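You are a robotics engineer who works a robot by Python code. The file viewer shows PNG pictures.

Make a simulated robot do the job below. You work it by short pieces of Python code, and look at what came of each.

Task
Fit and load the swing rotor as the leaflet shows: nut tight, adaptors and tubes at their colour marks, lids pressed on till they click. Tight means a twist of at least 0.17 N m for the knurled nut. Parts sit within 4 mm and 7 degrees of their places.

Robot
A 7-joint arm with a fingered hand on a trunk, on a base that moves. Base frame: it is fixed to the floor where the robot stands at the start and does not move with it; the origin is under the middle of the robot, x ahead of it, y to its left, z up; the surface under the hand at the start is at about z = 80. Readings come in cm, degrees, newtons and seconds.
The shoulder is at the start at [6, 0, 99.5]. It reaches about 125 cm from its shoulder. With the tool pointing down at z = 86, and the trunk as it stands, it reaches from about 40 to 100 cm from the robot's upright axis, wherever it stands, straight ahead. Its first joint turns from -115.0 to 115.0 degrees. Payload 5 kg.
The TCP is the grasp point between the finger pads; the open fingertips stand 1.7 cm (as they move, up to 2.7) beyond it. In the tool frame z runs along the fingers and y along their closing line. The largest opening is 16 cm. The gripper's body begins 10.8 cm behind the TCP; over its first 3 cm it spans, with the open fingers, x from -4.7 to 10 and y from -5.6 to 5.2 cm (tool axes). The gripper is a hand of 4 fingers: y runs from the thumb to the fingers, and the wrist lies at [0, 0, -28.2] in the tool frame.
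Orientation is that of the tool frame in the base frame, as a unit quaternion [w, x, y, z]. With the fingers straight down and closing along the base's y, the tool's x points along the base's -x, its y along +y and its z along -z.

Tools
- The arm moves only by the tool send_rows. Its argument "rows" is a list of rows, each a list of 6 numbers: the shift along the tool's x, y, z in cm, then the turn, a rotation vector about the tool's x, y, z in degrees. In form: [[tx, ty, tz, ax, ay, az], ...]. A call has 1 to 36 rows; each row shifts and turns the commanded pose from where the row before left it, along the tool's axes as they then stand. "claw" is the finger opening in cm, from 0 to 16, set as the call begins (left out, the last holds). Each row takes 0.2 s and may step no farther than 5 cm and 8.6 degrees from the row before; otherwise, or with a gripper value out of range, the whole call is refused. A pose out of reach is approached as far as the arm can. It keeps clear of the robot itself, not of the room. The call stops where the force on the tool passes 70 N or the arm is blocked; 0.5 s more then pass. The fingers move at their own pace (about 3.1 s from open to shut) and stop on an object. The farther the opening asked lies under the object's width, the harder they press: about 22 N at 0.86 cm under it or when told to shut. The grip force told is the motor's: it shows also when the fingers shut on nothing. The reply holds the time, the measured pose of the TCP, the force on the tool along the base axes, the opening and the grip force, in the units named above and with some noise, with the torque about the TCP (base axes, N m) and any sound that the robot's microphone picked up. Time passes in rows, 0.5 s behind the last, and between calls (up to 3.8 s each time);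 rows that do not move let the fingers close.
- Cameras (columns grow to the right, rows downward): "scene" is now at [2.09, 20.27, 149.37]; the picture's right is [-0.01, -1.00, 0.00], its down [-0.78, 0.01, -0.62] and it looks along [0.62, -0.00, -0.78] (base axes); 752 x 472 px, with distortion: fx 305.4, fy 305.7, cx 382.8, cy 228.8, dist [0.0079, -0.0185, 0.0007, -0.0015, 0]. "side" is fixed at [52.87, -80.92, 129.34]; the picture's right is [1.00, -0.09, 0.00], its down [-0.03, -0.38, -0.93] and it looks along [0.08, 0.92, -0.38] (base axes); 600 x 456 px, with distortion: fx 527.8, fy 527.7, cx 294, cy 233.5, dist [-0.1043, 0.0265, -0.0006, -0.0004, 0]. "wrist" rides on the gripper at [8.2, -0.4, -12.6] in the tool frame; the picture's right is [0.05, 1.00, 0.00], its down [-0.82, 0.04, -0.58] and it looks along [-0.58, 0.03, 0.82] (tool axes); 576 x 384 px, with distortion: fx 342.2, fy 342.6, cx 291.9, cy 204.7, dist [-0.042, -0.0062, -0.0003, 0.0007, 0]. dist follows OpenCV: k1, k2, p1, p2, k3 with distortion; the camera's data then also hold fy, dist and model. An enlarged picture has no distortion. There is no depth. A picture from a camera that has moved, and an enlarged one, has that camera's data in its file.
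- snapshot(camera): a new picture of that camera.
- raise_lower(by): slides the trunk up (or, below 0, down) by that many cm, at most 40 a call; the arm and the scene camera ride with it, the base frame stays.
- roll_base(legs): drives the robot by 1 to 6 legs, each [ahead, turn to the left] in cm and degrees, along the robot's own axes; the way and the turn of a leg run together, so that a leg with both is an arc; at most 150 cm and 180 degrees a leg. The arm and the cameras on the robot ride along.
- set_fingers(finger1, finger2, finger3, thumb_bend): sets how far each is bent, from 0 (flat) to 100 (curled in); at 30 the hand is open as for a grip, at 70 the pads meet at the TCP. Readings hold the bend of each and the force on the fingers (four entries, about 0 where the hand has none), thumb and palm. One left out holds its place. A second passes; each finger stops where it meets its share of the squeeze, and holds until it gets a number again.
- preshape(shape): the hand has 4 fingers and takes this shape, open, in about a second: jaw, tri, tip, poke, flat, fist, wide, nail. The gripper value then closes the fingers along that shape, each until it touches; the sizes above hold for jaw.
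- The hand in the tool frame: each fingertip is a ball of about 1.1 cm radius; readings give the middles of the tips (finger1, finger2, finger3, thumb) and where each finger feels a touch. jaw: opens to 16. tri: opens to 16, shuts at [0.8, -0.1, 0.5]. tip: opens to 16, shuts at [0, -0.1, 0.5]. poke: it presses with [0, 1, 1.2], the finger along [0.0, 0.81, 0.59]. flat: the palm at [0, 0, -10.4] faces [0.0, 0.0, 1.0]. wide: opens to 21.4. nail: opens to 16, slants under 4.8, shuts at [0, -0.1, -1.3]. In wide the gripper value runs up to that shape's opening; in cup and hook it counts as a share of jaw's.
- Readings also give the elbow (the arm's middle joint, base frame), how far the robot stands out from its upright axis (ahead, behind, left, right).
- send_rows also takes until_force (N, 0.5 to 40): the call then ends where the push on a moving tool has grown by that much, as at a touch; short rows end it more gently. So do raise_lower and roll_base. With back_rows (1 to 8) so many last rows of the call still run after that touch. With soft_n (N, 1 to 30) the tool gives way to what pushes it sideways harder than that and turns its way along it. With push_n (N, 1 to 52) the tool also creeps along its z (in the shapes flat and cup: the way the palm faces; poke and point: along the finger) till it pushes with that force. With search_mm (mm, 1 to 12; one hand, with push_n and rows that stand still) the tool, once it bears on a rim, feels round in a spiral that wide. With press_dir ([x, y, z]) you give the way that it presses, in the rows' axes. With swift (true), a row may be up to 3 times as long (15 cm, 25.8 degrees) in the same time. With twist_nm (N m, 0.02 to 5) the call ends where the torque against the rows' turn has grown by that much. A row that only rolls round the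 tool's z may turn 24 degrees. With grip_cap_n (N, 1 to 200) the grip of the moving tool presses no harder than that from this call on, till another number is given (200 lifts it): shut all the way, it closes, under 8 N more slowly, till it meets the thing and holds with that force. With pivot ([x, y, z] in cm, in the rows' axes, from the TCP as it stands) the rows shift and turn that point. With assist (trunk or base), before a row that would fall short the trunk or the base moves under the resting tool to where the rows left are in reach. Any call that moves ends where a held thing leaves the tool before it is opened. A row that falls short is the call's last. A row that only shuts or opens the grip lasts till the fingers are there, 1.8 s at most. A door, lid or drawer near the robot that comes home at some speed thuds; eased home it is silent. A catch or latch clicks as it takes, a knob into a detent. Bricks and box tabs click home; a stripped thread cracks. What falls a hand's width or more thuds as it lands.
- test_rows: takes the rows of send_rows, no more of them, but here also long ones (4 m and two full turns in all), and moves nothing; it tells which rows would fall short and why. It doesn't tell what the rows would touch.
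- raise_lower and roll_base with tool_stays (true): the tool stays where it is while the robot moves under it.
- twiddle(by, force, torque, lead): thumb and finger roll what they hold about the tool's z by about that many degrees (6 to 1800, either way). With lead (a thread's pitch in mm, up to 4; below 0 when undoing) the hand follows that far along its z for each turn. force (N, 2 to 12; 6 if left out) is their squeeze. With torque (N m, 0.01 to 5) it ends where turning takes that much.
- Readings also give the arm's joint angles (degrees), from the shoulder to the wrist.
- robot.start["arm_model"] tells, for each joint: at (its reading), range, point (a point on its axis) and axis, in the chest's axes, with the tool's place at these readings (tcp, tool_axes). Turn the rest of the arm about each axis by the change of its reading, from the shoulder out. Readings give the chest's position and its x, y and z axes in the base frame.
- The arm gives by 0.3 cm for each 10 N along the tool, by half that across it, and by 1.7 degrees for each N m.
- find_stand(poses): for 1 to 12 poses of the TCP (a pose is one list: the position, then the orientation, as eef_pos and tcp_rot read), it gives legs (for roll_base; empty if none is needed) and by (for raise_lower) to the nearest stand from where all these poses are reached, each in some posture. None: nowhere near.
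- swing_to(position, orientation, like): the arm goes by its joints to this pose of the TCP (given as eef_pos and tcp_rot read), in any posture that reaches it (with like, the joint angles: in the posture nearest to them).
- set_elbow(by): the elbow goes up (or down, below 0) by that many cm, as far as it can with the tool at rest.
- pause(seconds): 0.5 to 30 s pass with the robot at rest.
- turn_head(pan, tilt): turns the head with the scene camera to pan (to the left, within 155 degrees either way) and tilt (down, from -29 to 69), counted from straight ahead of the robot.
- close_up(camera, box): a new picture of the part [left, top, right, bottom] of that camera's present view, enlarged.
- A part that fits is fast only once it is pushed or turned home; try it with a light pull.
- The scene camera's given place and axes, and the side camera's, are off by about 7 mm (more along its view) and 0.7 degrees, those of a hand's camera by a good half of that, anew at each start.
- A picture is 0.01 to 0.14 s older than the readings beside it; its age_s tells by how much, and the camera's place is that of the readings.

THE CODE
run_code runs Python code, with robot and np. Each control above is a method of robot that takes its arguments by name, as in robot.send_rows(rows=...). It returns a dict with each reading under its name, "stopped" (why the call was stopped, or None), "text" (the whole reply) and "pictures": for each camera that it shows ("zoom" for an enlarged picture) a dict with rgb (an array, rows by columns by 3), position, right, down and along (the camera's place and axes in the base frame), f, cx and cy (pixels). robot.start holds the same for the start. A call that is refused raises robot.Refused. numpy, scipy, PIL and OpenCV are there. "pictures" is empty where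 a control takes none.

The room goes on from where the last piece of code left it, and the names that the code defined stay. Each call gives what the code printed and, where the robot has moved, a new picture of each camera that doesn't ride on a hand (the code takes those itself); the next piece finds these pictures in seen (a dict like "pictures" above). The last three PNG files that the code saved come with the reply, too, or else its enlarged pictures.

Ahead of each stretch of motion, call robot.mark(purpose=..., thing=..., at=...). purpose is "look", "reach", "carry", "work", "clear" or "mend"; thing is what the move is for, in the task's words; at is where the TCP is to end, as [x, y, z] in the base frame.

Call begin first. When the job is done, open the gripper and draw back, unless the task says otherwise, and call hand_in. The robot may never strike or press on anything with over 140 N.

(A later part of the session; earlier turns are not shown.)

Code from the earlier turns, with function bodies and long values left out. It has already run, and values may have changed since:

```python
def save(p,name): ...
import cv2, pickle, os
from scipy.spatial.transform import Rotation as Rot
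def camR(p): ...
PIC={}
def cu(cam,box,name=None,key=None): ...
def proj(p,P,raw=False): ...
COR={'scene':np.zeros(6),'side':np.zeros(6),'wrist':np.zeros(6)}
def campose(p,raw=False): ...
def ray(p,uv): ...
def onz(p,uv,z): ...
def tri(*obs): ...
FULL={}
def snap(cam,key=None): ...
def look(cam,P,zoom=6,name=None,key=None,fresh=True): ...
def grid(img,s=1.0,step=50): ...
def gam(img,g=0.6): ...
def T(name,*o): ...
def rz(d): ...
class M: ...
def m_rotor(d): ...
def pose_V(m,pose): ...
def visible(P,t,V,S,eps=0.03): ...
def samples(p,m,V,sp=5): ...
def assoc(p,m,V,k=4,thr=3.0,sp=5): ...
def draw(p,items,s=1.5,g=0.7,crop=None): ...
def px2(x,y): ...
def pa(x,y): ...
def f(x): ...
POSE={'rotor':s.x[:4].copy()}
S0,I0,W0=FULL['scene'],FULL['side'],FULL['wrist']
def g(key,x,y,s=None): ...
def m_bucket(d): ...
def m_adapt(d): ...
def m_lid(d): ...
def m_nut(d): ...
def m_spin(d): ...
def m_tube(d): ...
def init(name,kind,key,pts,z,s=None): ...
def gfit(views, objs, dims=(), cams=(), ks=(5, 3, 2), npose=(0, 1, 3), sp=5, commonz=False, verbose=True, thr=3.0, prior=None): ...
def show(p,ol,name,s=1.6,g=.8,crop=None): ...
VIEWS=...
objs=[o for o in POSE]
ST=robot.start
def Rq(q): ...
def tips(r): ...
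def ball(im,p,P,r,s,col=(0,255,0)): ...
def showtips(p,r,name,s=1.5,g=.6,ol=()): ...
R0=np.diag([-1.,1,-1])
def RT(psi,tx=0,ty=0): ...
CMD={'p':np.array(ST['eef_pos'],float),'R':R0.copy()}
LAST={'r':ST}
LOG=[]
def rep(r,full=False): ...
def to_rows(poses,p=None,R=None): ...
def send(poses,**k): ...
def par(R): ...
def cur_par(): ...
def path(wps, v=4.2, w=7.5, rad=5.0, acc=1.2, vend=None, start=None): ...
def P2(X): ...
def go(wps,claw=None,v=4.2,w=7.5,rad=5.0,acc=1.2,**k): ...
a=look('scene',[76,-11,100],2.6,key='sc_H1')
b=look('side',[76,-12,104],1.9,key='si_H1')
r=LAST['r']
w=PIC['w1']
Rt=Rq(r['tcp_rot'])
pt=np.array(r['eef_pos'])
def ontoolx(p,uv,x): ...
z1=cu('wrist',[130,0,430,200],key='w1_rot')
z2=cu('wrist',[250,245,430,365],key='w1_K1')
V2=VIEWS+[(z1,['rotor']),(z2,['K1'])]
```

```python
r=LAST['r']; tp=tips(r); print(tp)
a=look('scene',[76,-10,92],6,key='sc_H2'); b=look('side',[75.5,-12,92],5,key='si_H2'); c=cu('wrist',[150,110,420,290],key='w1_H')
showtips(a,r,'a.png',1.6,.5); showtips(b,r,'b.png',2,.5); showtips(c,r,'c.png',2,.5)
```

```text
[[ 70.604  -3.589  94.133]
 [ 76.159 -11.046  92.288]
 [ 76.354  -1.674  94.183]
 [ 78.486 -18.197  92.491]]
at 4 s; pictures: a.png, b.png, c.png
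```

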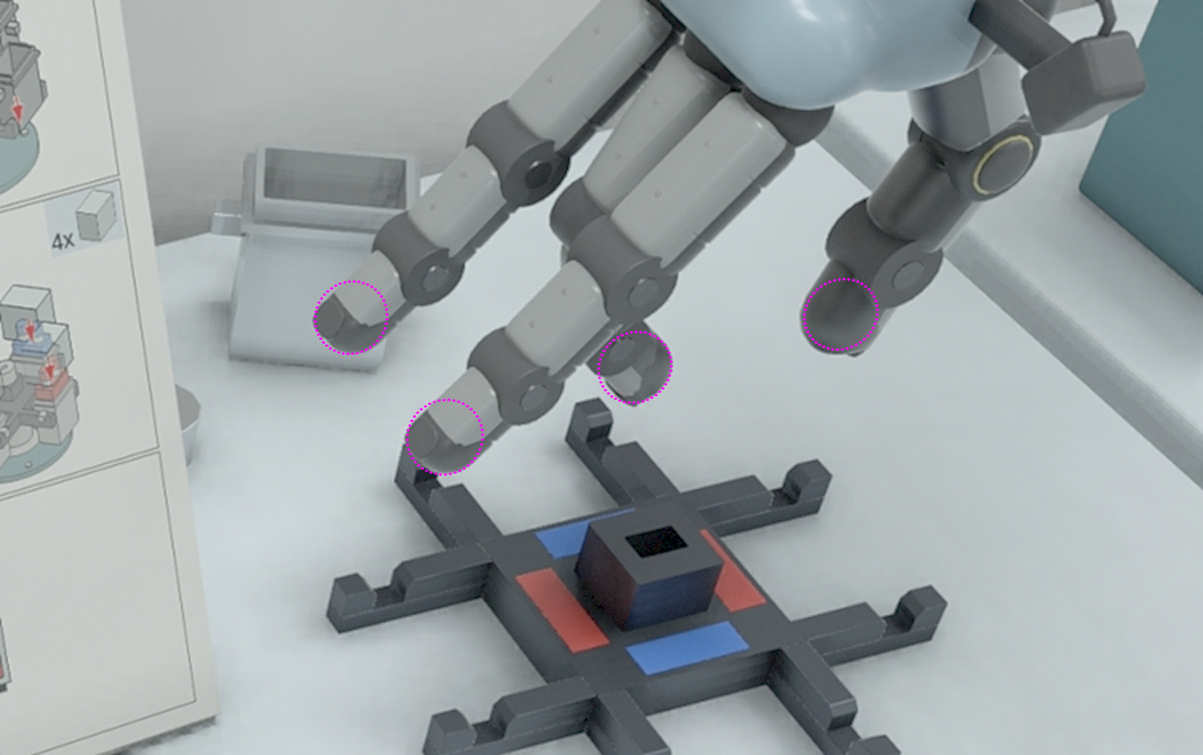

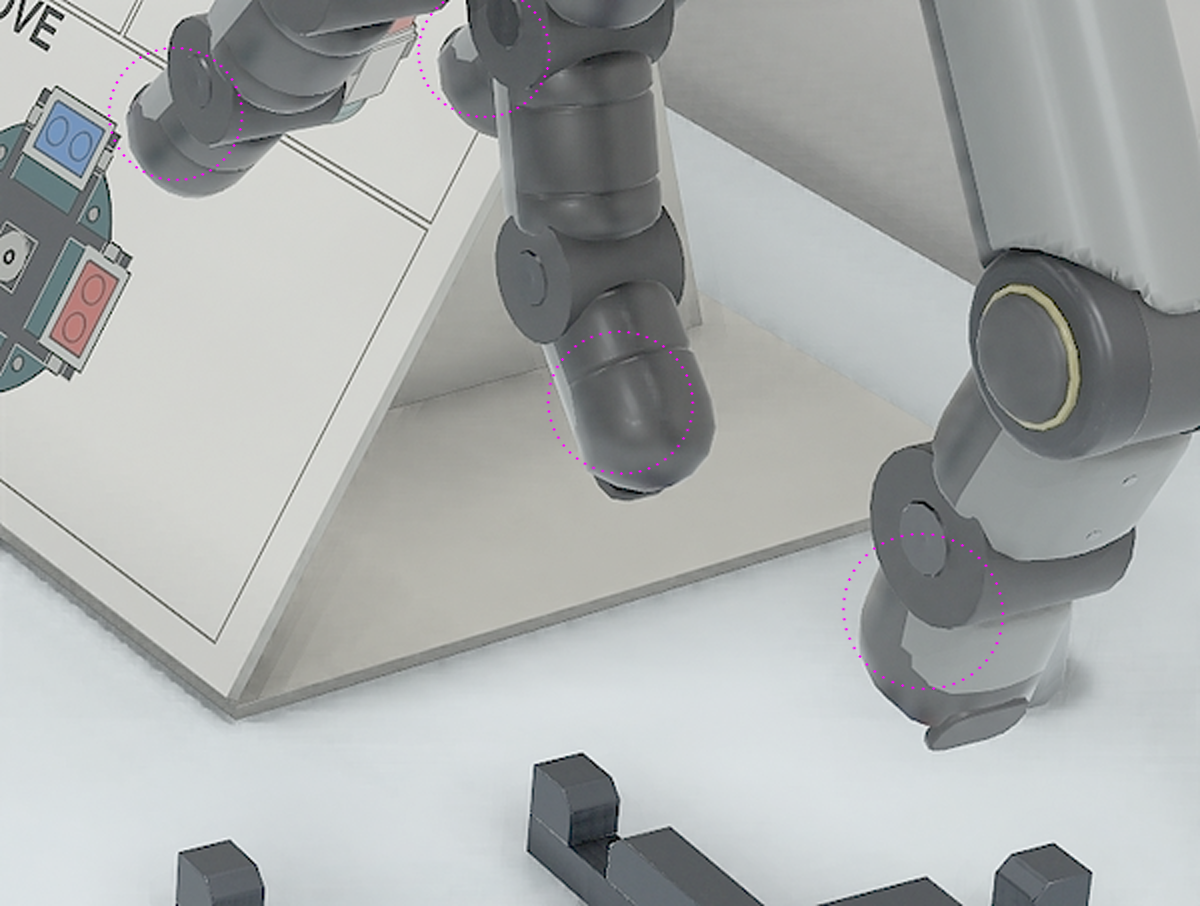

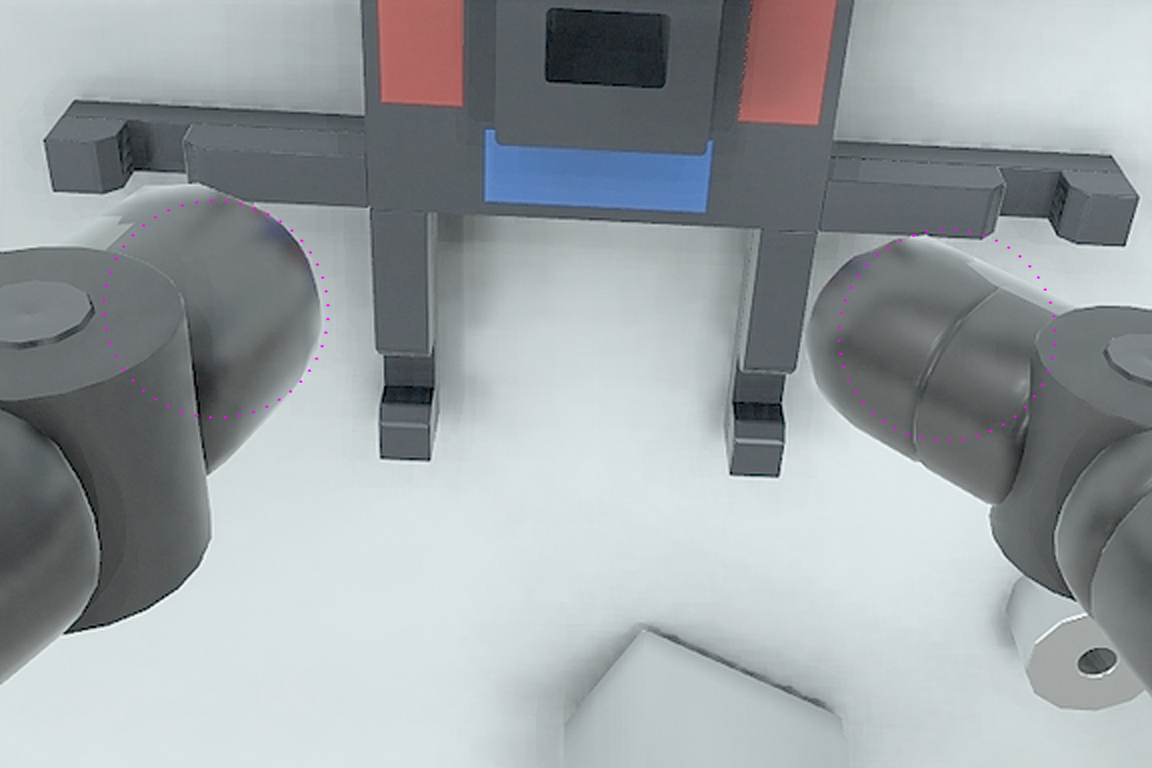

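```python
def campose(p,raw=False):
    if 'R0' not in p: p['R0']=camR(p)
    R=p['R0']; t=np.asarray(p['position'],float)
    if raw or 'cam' not in p: return R,t
    c=COR[p['cam']]
    if p.get('vid') in COR: c=c+COR[p['vid']]
    return R@Rot.from_rotvec(np.radians(c[3:])).as_matrix(), t+R@c[:3]
for k in ['wrist0','wr_rot','wr_b1']: PIC[k]['vid']='v0'
for k in ['w1','w1_rot','w1_K1','w1_H']: PIC[k]['vid']='v1'
COR['v0']=np.zeros(6); COR['v1']=np.zeros(6)
t0_,t1_=tips(ST),tips(LAST['r'])
BALL=[(g('si_H2',645,418),t1_[1]),(g('si_H2',192,133),t1_[0]),(g('si_H2',955,630),t1_[3]),(g('sc_H2',445,437),t1_[0]),(g('sc_H2',352,318),t1_[2]),(g('sc_H2',635,365),t1_[1]),(g('sc_H2',843,312),t1_[3]),
(g('w1_H',914,341),t1_[1]),(g('w1_H',192,312),t1_[3]),(g('si_H',455,693),t0_[0]),(g('si_H',572,693),t0_[1]),(g('si_H',687,830),t0_[3]),(g('sc_H',294,656),t0_[0]),(g('sc_H',280,612),t0_[1]),(g('sc_H',753,604),t0_[3]),(g('wrist0',1028,272),t0_[0]),(g('wrist0',160,355),t0_[3])]
def ballres():
    o=[]
    for (p,uv),P in BALL: o.append((proj(p,P)[0]-uv)/p['f']*((P-campose(p)[1])@campose(p)[0][:,2]))
    return np.array(o)
def prior():
    r=[ballres().ravel()/0.04]
    for k in COR:
        if k[0]=='v': r.append(COR[k]/np.array([.03,.03,.03,.05,.05,.05]))
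    return np.concatenate(r)
PIC['w1_K1']['mask']=np.ones((384,576),bool)
gfit(V2,objs,[],['scene','side','wrist','v0','v1'],ks=(4,3,2.5),commonz=True,sp=9,prior=prior); print(COR); print(ballres().T)
```

```text
sc/rotor:460/536,0.29 si/rotor:671/734,0.26 wr/rotor:582/605,0.17 sc/K1:146/162,0.22 si/K1:263/301,0.24 si/nut:42/42,0.48 wr/K1:226/240,0.14 wr/nut:39/39,0.11 sc/spin:77/109,0.42 si/spin:96/109,0.30 sc/K2:276/288,0.30 sc/L1:93/93,0.28 sc/K3:215/227,0.24 sc/AB1:91/91,0.32 sc/AB2:91/92,0.38 sc/L2:72/86,0.36 sc/L3:82/97,0.53 sc/AR1:91/91,0.18 sc/AR2:86/86,0.24 sc/K4:182/214,0.17 sc/L4:42/84,0.35 si/K2:231/245,0.17 si/L1:101/116,0.44 si/AB2:94/116,0.29 si/K3:252/263,0.12 si/AB1:91/111,0.38 si/L2:80/117,0.58 si/AR2:79/104,0.32 wr/rotor:713/731,0.32 wr/K1:260/320,0.21
rotor [ 77.308 -14.139  79.906  18.12 ]
K1 [93.931 -5.098 79.906 80.452]
K2 [ 31.332  30.421  79.906 -18.361]
K3 [47.204 21.602 79.906 17.022]
K4 [ 62.019  54.014  79.906 -57.353]
AB1 [ 54.146  36.265  79.906 -64.541]
AB2 [ 41.076  29.177  79.906 -64.236]
AR1 [68.212 64.105 79.906 13.685]
AR2 [ 55.071  49.998  79.906 -61.525]
L1 [34.753 20.298 79.906 85.31 ]
L2 [56.835 24.12  79.906 15.994]
L3 [ 47.339  33.442  79.906 -66.434]
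L4 [ 71.566  56.153  79.906 -35.918]
nut [87.324  1.598 79.906  0.906]
spin [53.383  6.689 79.906 21.113]
{'scene': array([-0.278, -0.468, -1.899,  0.03 ,  0.62 ,  0.495]), 'side': array([-0.253, -0.151,  0.05 ,  0.02 ,  0.014,  0.184]), 'wrist': array([ 0.218,  0.085,  0.119,  0.527, -0.012, -0.417]), 'v0': array([-0.008,  0.029, -0.045, -0.01 , -0.04 , -0.015]), 'v1': array([ 0.012, -0.021,  0.118,  0.019,  0.036,  0.008])}
[[-0.06   0.047 -0.135  0.019  0.008  0.004 -0.087 -0.01   0.074  0.025  0.023 -0.063  0.139  0.101 -0.013 -0.09   0.138]
 [ 0.009 -0.073 -0.015 -0.034 -0.036  0.046  0.051 -0.018  0.013 -0.011 -0.005 -0.061  0.001  0.087  0.012  0.006  0.009]]
at 4 s; pictures: none, as the robot has not moved
```

```python
Z0=79.9
def hold(n=3,**k):
    r=robot.send_rows(rows=[[0,0,0,0,0,0]]*n,**k); rep(r); return r
def ydir(psi): return rz(psi)@np.array([0,1.,0])
def xdir(psi): return rz(psi)@np.array([-1.,0,0])
tg=np.r_[POSE['rotor'][:2],Z0+4.1]+0.2*ydir(18.3)+[0.03,-0.03,0.05]
r=go([[*tg,18.3]],v=3)
r=hold(1,claw=0); print(r['fingertips'],r['bend'])
w=snap('wrist'); showtips(w,r,'c.png',2,ol=['rotor'])
b=look('side',tg,4); showtips(b,r,'b.png',1.5,ol=['rotor'])
```

```text
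t 5.2 pos [77.16, -13.93, 83.86] dcmd [-0.11  0.05 -0.19] drot [ 0.1  0.1 -0.4] F [0.2, 0.0, -1.0] T [-0.01, 0.05, 0.01] gap 5.22 grip 0.0 ff [0.1, 0.0, 0.0, 0.0, 0.0, 0.1] stop None
   > joints allow a turn about the tool's z of: [320.0, -30.0]
t 7.7 pos [77.15, -13.93, 83.91] dcmd [-0.12  0.05 -0.14] drot [ 0.1  0.1 -0.4] F [0.0, -0.3, 0.1] T [0.01, 0.03, 0.0] gap 0.0 grip 20.5 ff [0.0, 0.0, 0.0, 0.0, 0.1, 0.0] stop None
   > mean force: [0.08, -0.12, 0.09]
   > joints allow a turn about the tool's z of: [320.0, -30.0]
[[3.03, 12.37, -1.38], [0.02, 0.82, 0.65], [-3.0, 12.42, -1.31], [0.08, -1.25, 0.34]] [2.0, 71.0, 2.0, 70.0]
at 8 s; pictures: scene, side, c.png, b.png
```

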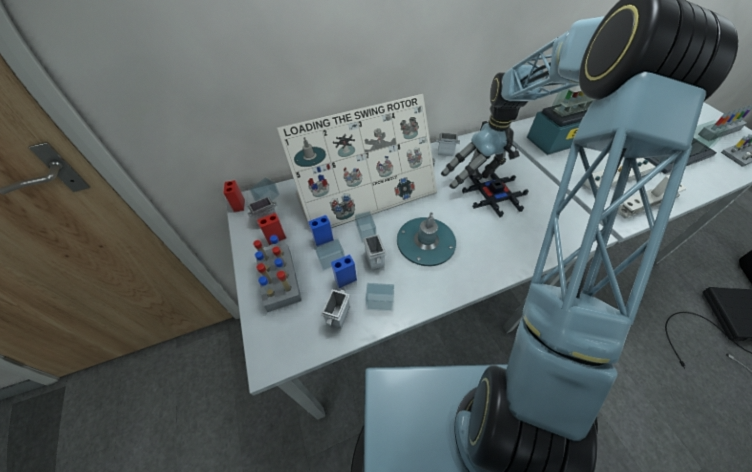

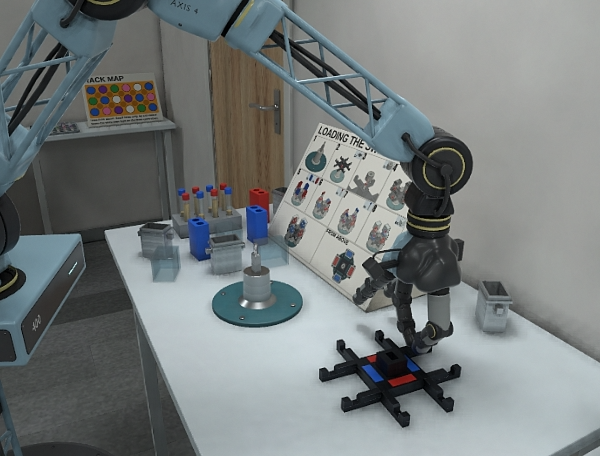

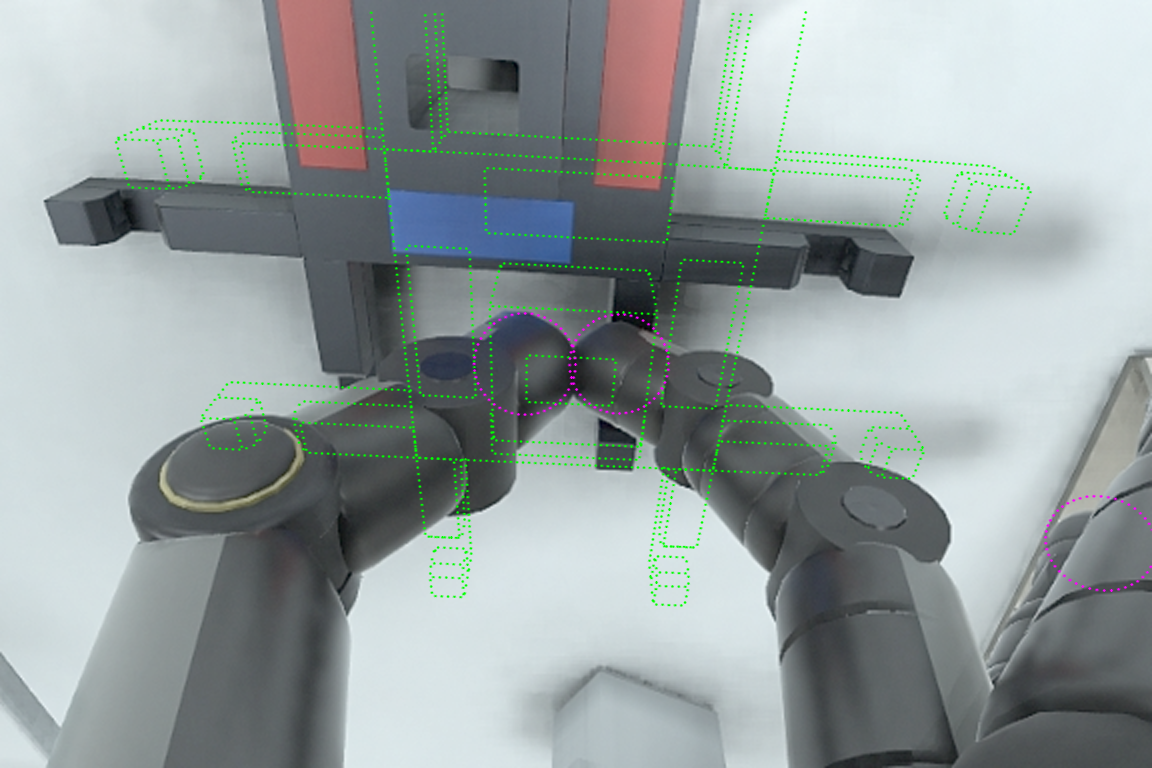

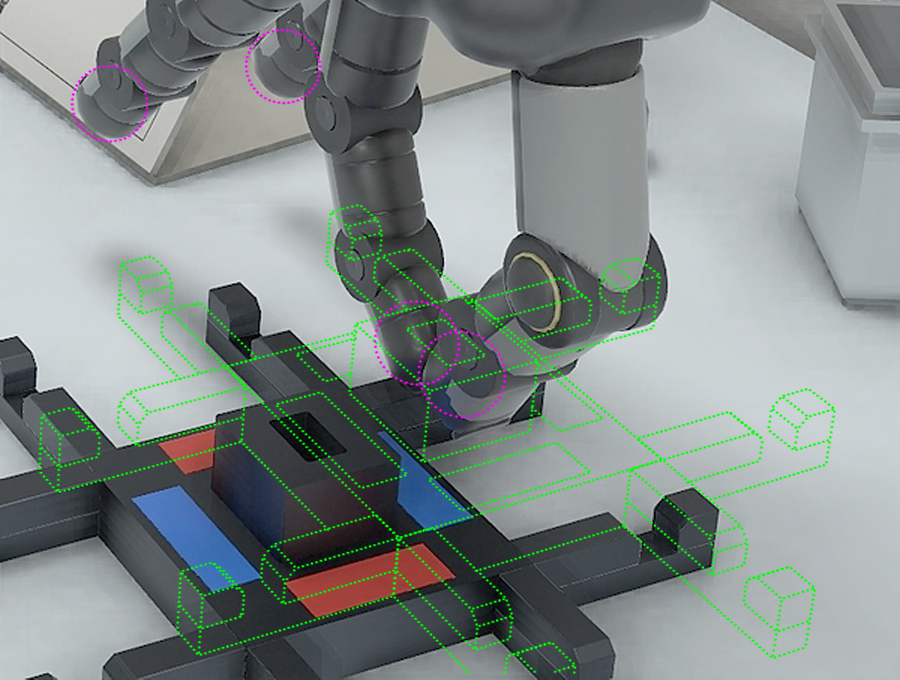

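```python
w=FULL['wrist']; print(onz(w,px2(463,95),Z0+4))
P=onz(w,px2(463,95),Z0+4); POSE['rotor'][:2]=P[:2]
a=look('scene',P-[0,0,2],6); b=look('side',P-[0,0,2],3.6)
old=POSE['rotor'].copy()
gfit([(a,['rotor']),(b,['rotor']),(w,['rotor'])],['rotor'],ks=(14,10,6,4,2))
show(b,['rotor'],'b.png',1.8,.6); show(a,['rotor'],'a.png',1.5,.6)
c=cu('wrist',[190,130,380,257]); save(cv2.resize(gam(c['rgb'],.6),None,fx=2,fy=2),'c.png')
print(LOG[-1]['text'])
```

```text
[ 72.596 -17.851  83.9  ]
sc/rotor:881/1074,0.47 si/rotor:1173/1306,0.27 wr/rotor:608/720,1.02
rotor [ 72.561 -17.927  79.906  17.29 ]
time_s: 7.7
eef_pos: [77.15, -13.93, 83.91]
tcp_rot: [-0.001, -0.156, 0.988, 0.001]
ft_force: [0.0, -0.3, 0.1]
mean force: [0.08, -0.12, 0.09]
ft_torque: [0.01, 0.03, 0.0]
finger_gap: 0.0
grip_force: 20.5
shape: tip
bend: [2.0, 71.0, 2.0, 70.0]
finger forces: [0.0, 0.0, 0.0, 0.0, 0.1, 0.0]
fingertips: [[3.03, 12.37, -1.38], [0.02, 0.82, 0.65], [-3.0, 12.42, -1.31], [0.08, -1.25, 0.34]]
joint angles: [21.8, 37.9, 15.4, 90.5, -11.7, 53.3, -110.4]
elbow: [37.81, -11.71, 136.34]
joints allow a turn about the tool's z of: [320.0, -30.0]
trunk travel left (down, up): [-35.0, 64.0]
robot x, y, heading: [0.08, 0.08, -0.1]
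stands out: [82.8, 31.0, 35.0, 35.0]
chest position: [-0.07, 0.08, 99.46]
chest axes: [[1.0, 0.0, -0.0001], [0.0, 1.0, 0.0], [0.0001, 0.0, 1.0]]
head pan, tilt: [-0.4, 51.4]
at 8 s; pictures: b.png, a.png, c.png
```

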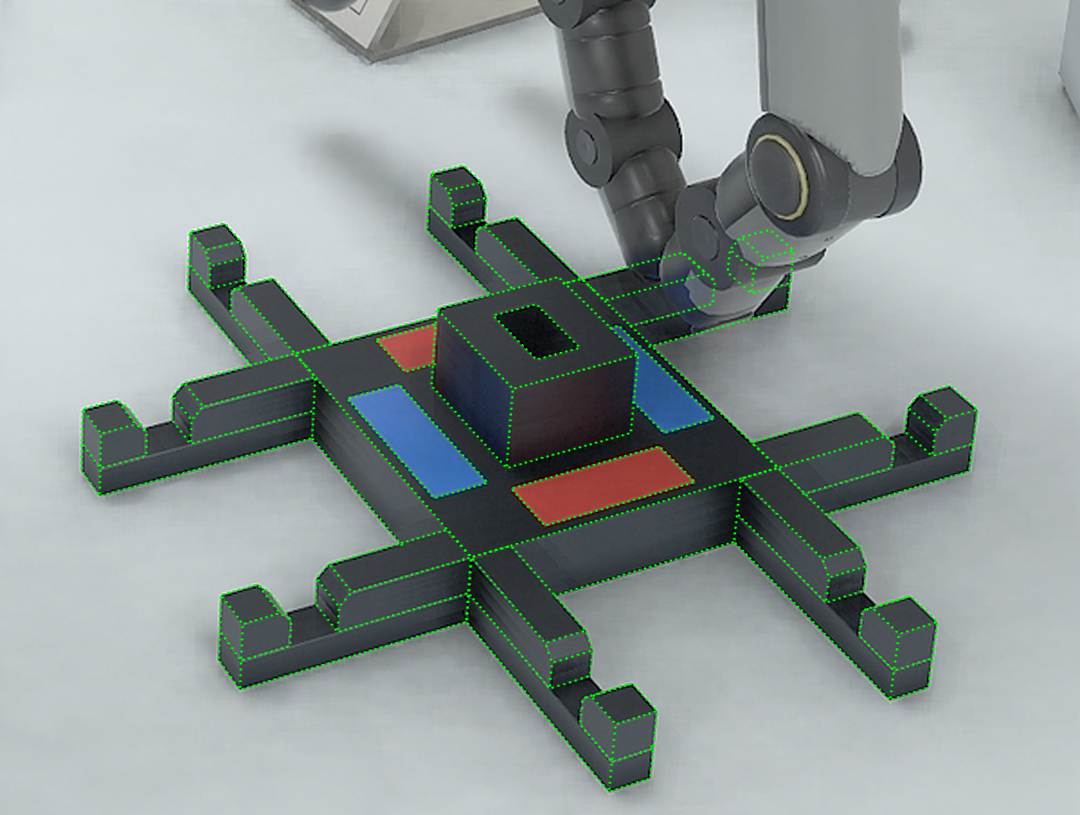

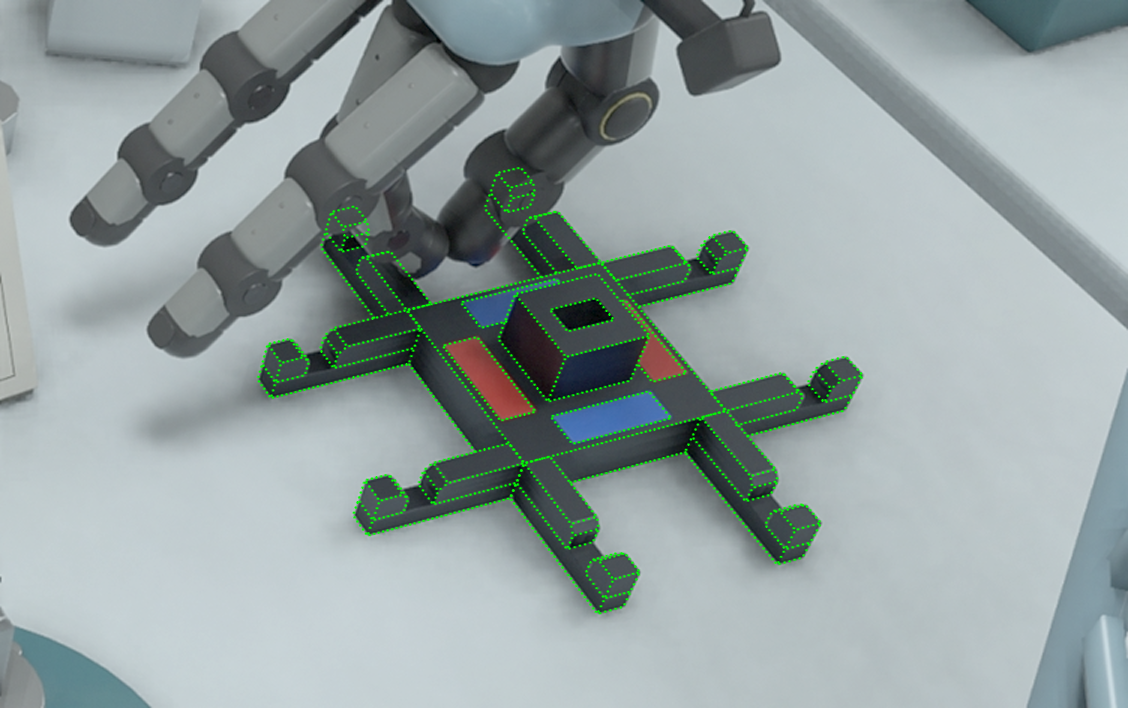

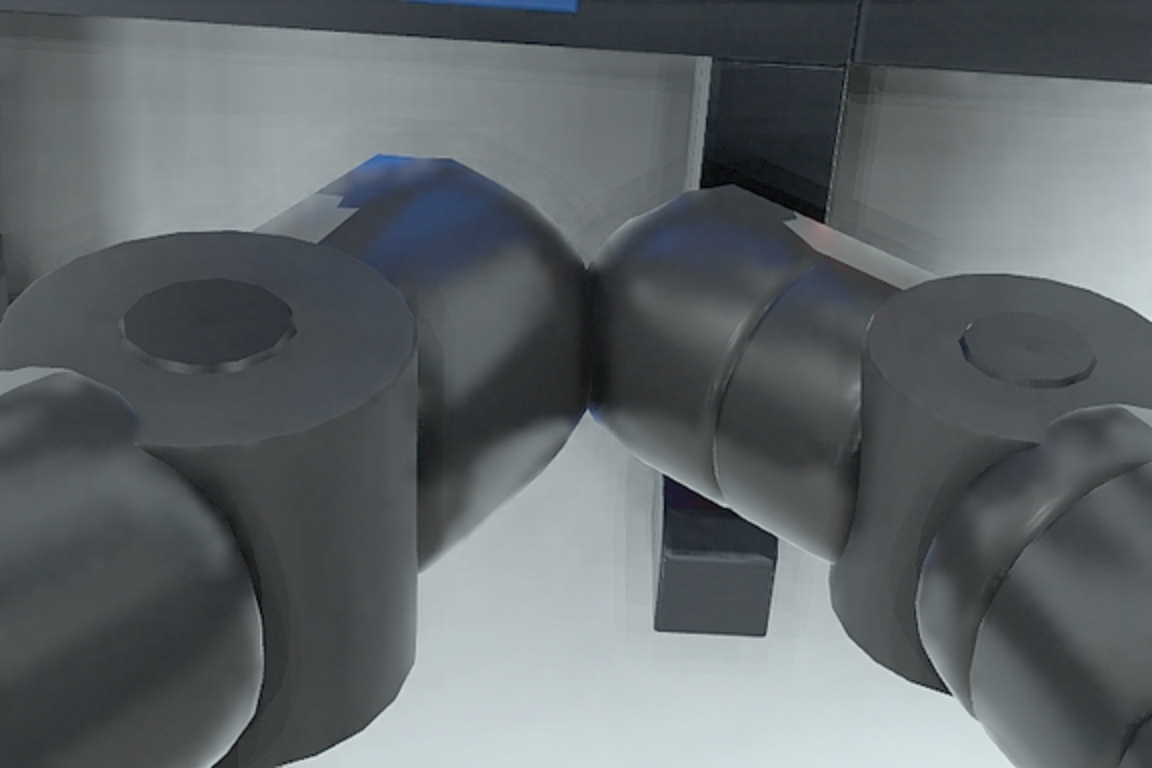

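```python
psi=17.7
tg=np.r_[POSE['rotor'][:2],Z0+3.9]+0.15*ydir(17.3)+[0.1,-0.05,0.14]
robot.mark(purpose='mend',thing='rotor',at=tg.tolist())
p=CMD['p'].copy()
r=go([[p[0]-0.5,p[1]-.4,p[2]+3.8,18.3],[tg[0],tg[1],p[2]+4.0,psi],[*tg,psi]],claw=4.8,v=1.6,rad=2,acc=0.5)
print(r['fingertips'])
w=snap('wrist'); z=cu('wrist',[170,100,410,260]); showtips(z,r,'c.png',2,ol=['rotor'])
b=look('side',tg,5); showtips(b,r,'b.png',1.5,ol=['rotor']); a=look('scene',tg,6); showtips(a,r,'a.png',1.5,ol=['rotor'])
```

```text
t 10.3 pos [72.65, -18.01, 83.71] dcmd [ 0.03 -0.18 -0.23] drot [ 0.  -0.1  0.2] F [-0.7, 0.2, 0.5] T [0.03, 0.01, -0.02] gap 4.81 grip 0.1 ff [0.1, 0.0, 0.0, 0.0, 0.0, 0.0] stop None
   > joints allow a turn about the tool's z of: [330.0, 0.0]
[[3.03, 12.37, -1.38], [0.06, 3.47, 0.63], [-3.0, 12.42, -1.31], [0.07, -3.77, 0.49]]
at 10 s; pictures: scene, side, c.png, b.png, a.png
```

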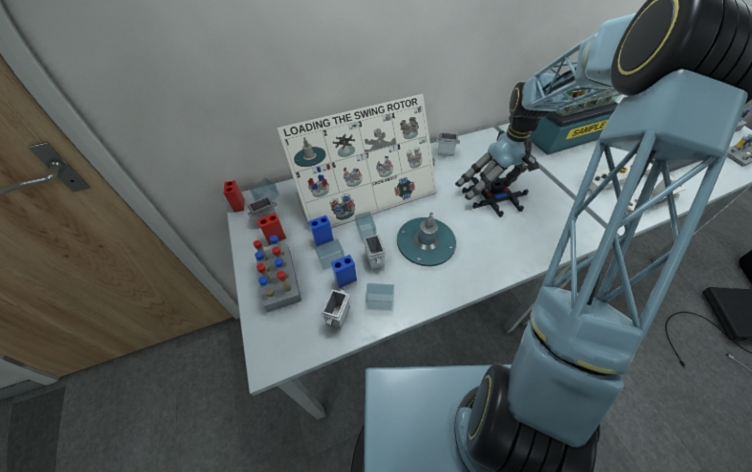

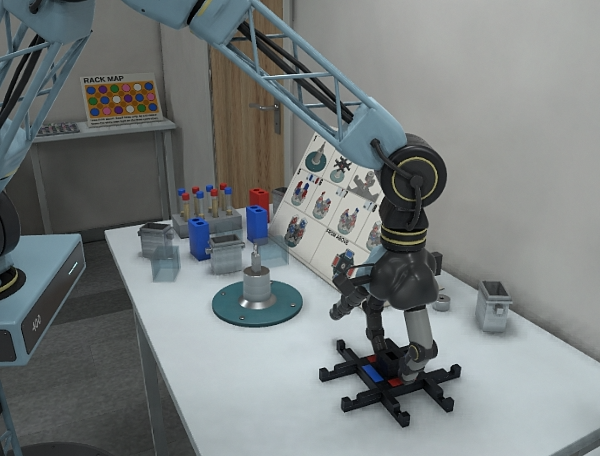

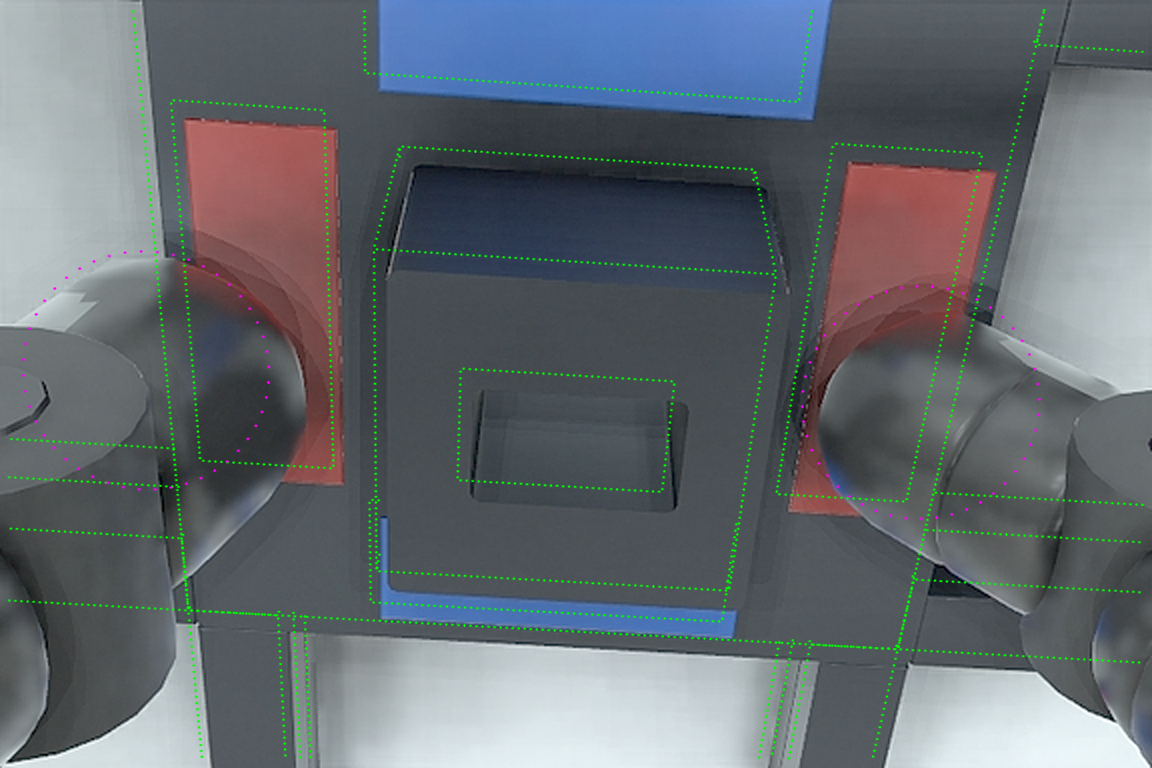

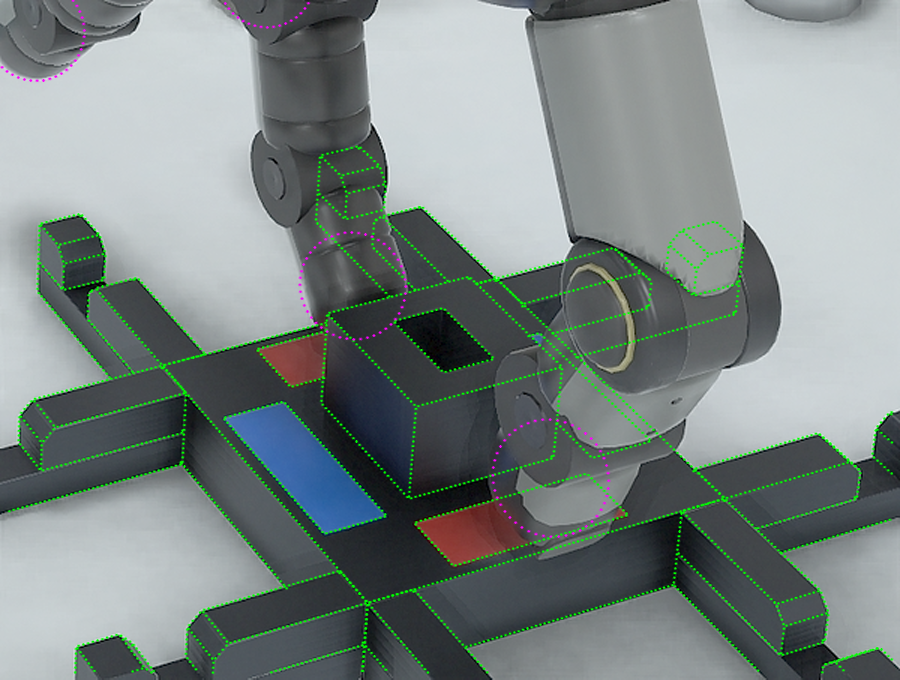

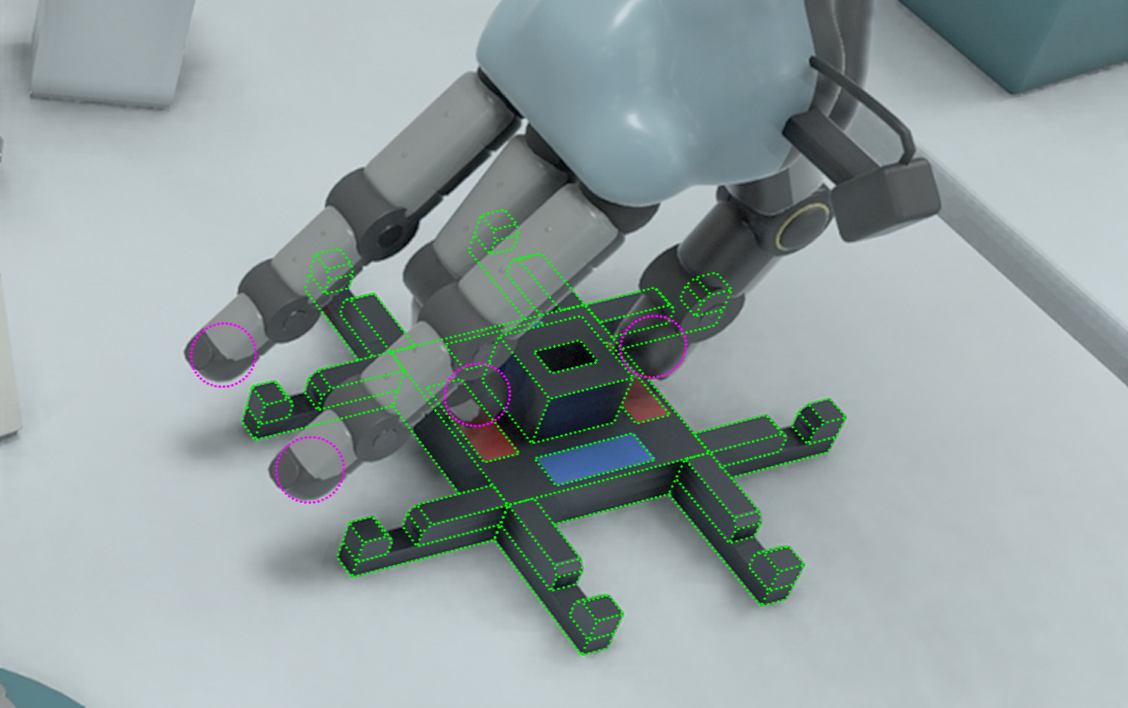

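```python
def camtool(w,r): 
    Rt=Rq(r['tcp_rot']); return np.r_[Rt.T@(w['position']-np.array(r['eef_pos'])),np.degrees(Rot.from_matrix(Rt.T@camR(w)).as_rotvec())]
print(camtool(w,r),camtool(z,r)); PIC['w2']=w; PIC['w2z']=z; w['vid']=z['vid']='v2'
rr=robot.snapshot(camera='wrist'); print(rr['text'], rr.keys()); print(rr['pictures']['wrist']['position'])
r=hold(1,claw=0,grip_cap_n=4); print(r['fingertips'],r['bend'])
w=snap('wrist'); print(camtool(w,r)); z=cu('wrist',[170,100,410,260]); showtips(z,r,'c.png',2,ol=['rotor'])
b=look('side',tg,5); showtips(b,r,'b.png',1.5,ol=['rotor'])
```

```text
[  7.999  -0.307 -12.676 -28.089 -26.649  84.169] [  7.999  -0.307 -12.676 -28.089 -26.649  84.169]
taken dict_keys(['stopped', 'text', 'taken', 'pictures'])
[ 65.11 -20.77  96.37]
t 11.8 pos [72.62, -17.72, 83.86] dcmd [ 0.    0.11 -0.08] drot [ 0.  -0.1  0.2] F [0.2, 0.5, -0.9] T [0.02, 0.01, -0.03] gap 2.96 grip 4.6 ff [0.0, 3.9, 0.1, 0.0, 3.1, 0.0] stop None
   > mean force: [0.02, 0.12, 0.08]
   > touch: [-, [0.03, 1.7, 0.64], -, [-0.04, -1.73, 0.4]]
   > joints allow a turn about the tool's z of: [330.0, 0.0]
[[2.99, 11.83, -0.91], [0.01, 2.65, 0.62], [-2.96, 11.79, -0.84], [-0.06, -2.81, 0.4]] [7.0, 62.0, 7.0, 63.0]
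[  8.195  -0.621 -12.626 -28.092 -26.81   84.12 ]
at 12 s; pictures: scene, side, c.png, b.png
```

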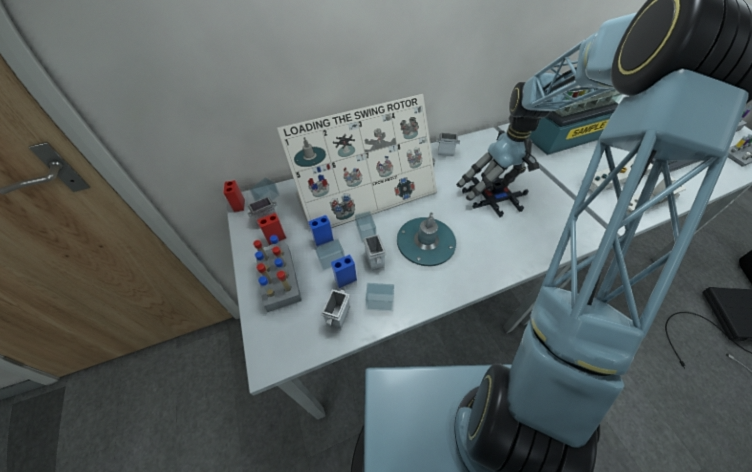

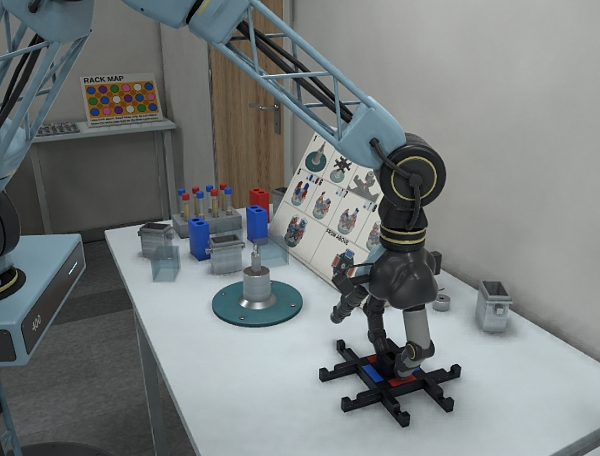

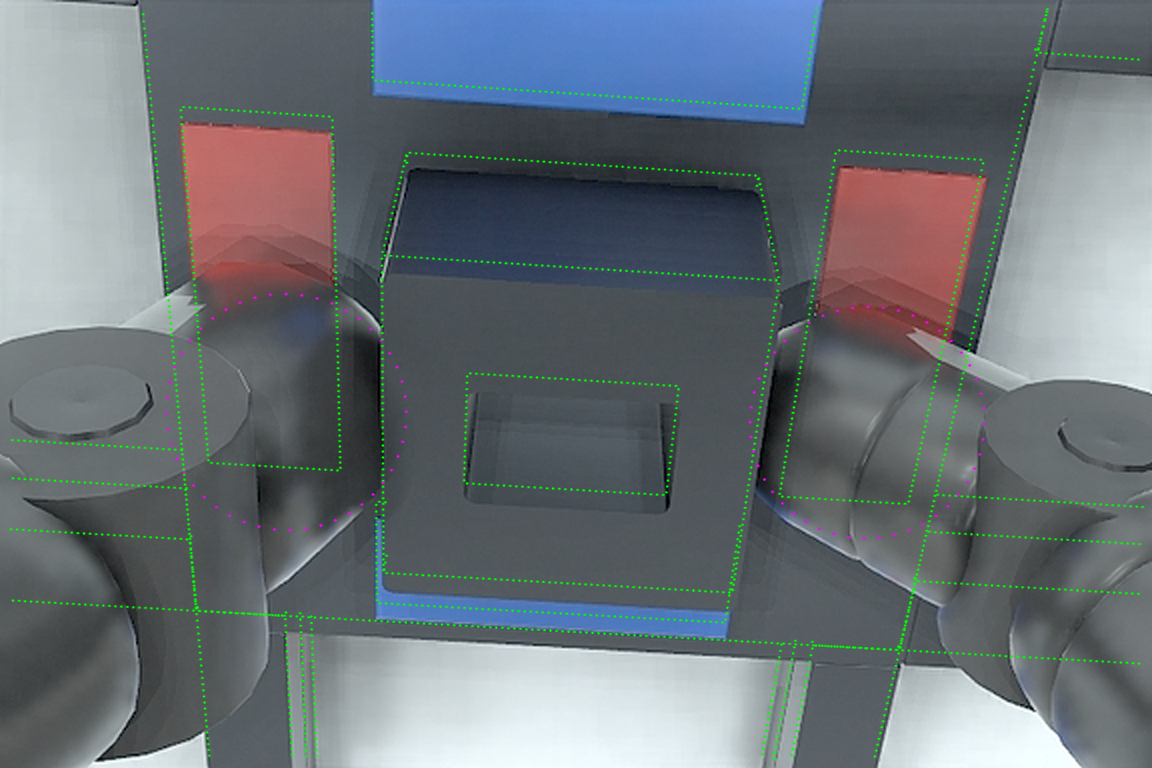

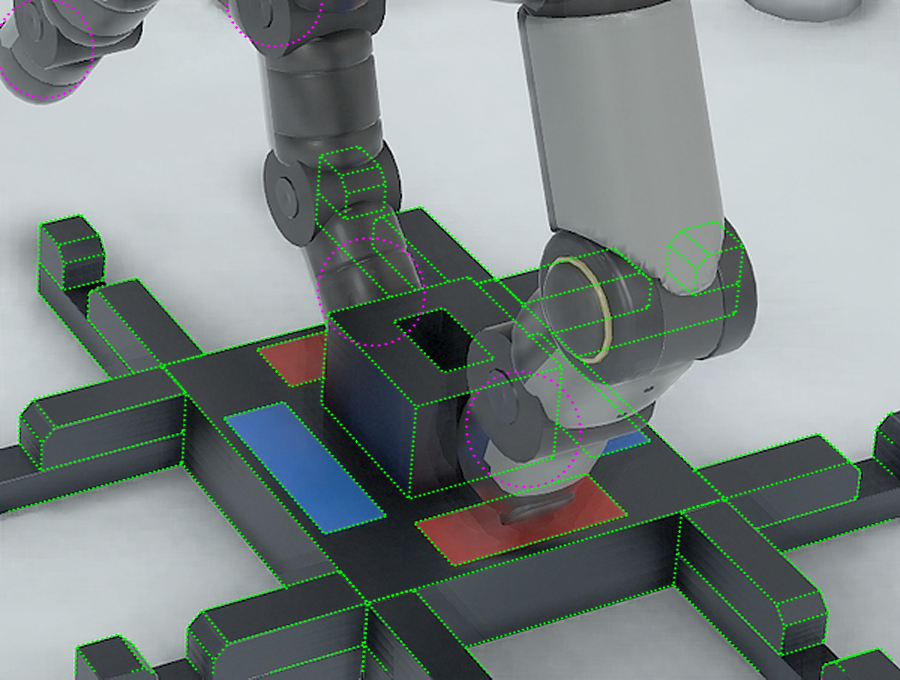

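```python
robot.mark(purpose='carry',thing='rotor',at=[53.4,6.7,Z0+10.7])
r=hold(2,claw=0,grip_cap_n=8); print(r['fingertips'],r['bend'])
if r['finger_gap']>2.5:
    p=CMD['p'].copy()
    r=go([[p[0],p[1],p[2]+2.5,psi]],v=1.0,acc=0.4); print(r['fingertips'])
    POSE['rotor']=np.r_[POSE['rotor'][:2],Z0+2.5,POSE['rotor'][3],0,0]
    b=look('side',POSE['rotor'][:3]+[0,0,2],3.6); a=look('scene',POSE['rotor'][:3]+[0,0,2],6); w=snap('wrist')
    show(b,['rotor'],'b.png',1.6,.6); show(w,['rotor'],'c.png',1.6,.6)
```

```text
t 12.7 pos [72.62, -17.73, 83.85] dcmd [ 0.    0.1  -0.09] drot [ 0.  -0.1  0.2] F [-1.5, 1.7, 0.5] T [0.0, -0.01, 0.01] gap 2.93 grip 8.0 ff [0.0, 7.9, 0.0, 0.1, 6.9, 0.0] stop None
   > mean force: [-0.19, 0.92, -0.21]
   > touch: [-, [-0.04, 1.79, 0.54], -, [-0.03, -1.58, 0.39]]
   > joints allow a turn about the tool's z of: [330.0, 0.0]
[[3.0, 10.57, -0.1], [0.01, 2.65, 0.62], [-3.03, 10.6, -0.09], [-0.01, -2.68, 0.37]] [18.0, 63.0, 18.0, 63.0]
t 14.1 pos [72.67, -17.84, 86.42] dcmd [ 0.05 -0.01 -0.02] drot [ 0.  -0.1  0.2] F [0.6, -0.1, -5.6] T [-0.02, -0.01, 0.0] gap 2.88 grip 8.2 ff [0.0, 6.7, 0.1, 0.1, 6.6, 0.0] stop None
   > touch: [-, [-0.08, 1.72, 0.59], -, [0.03, -1.65, 0.43]]
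   > joints allow a turn about the tool's z of: [330.0, 0.0]
[[2.97, 9.73, 0.42], [-0.04, 2.44, 0.61], [-3.02, 9.69, 0.43], [-0.01, -2.68, 0.37]]
at 14 s; pictures: scene, side, b.png, c.png
```

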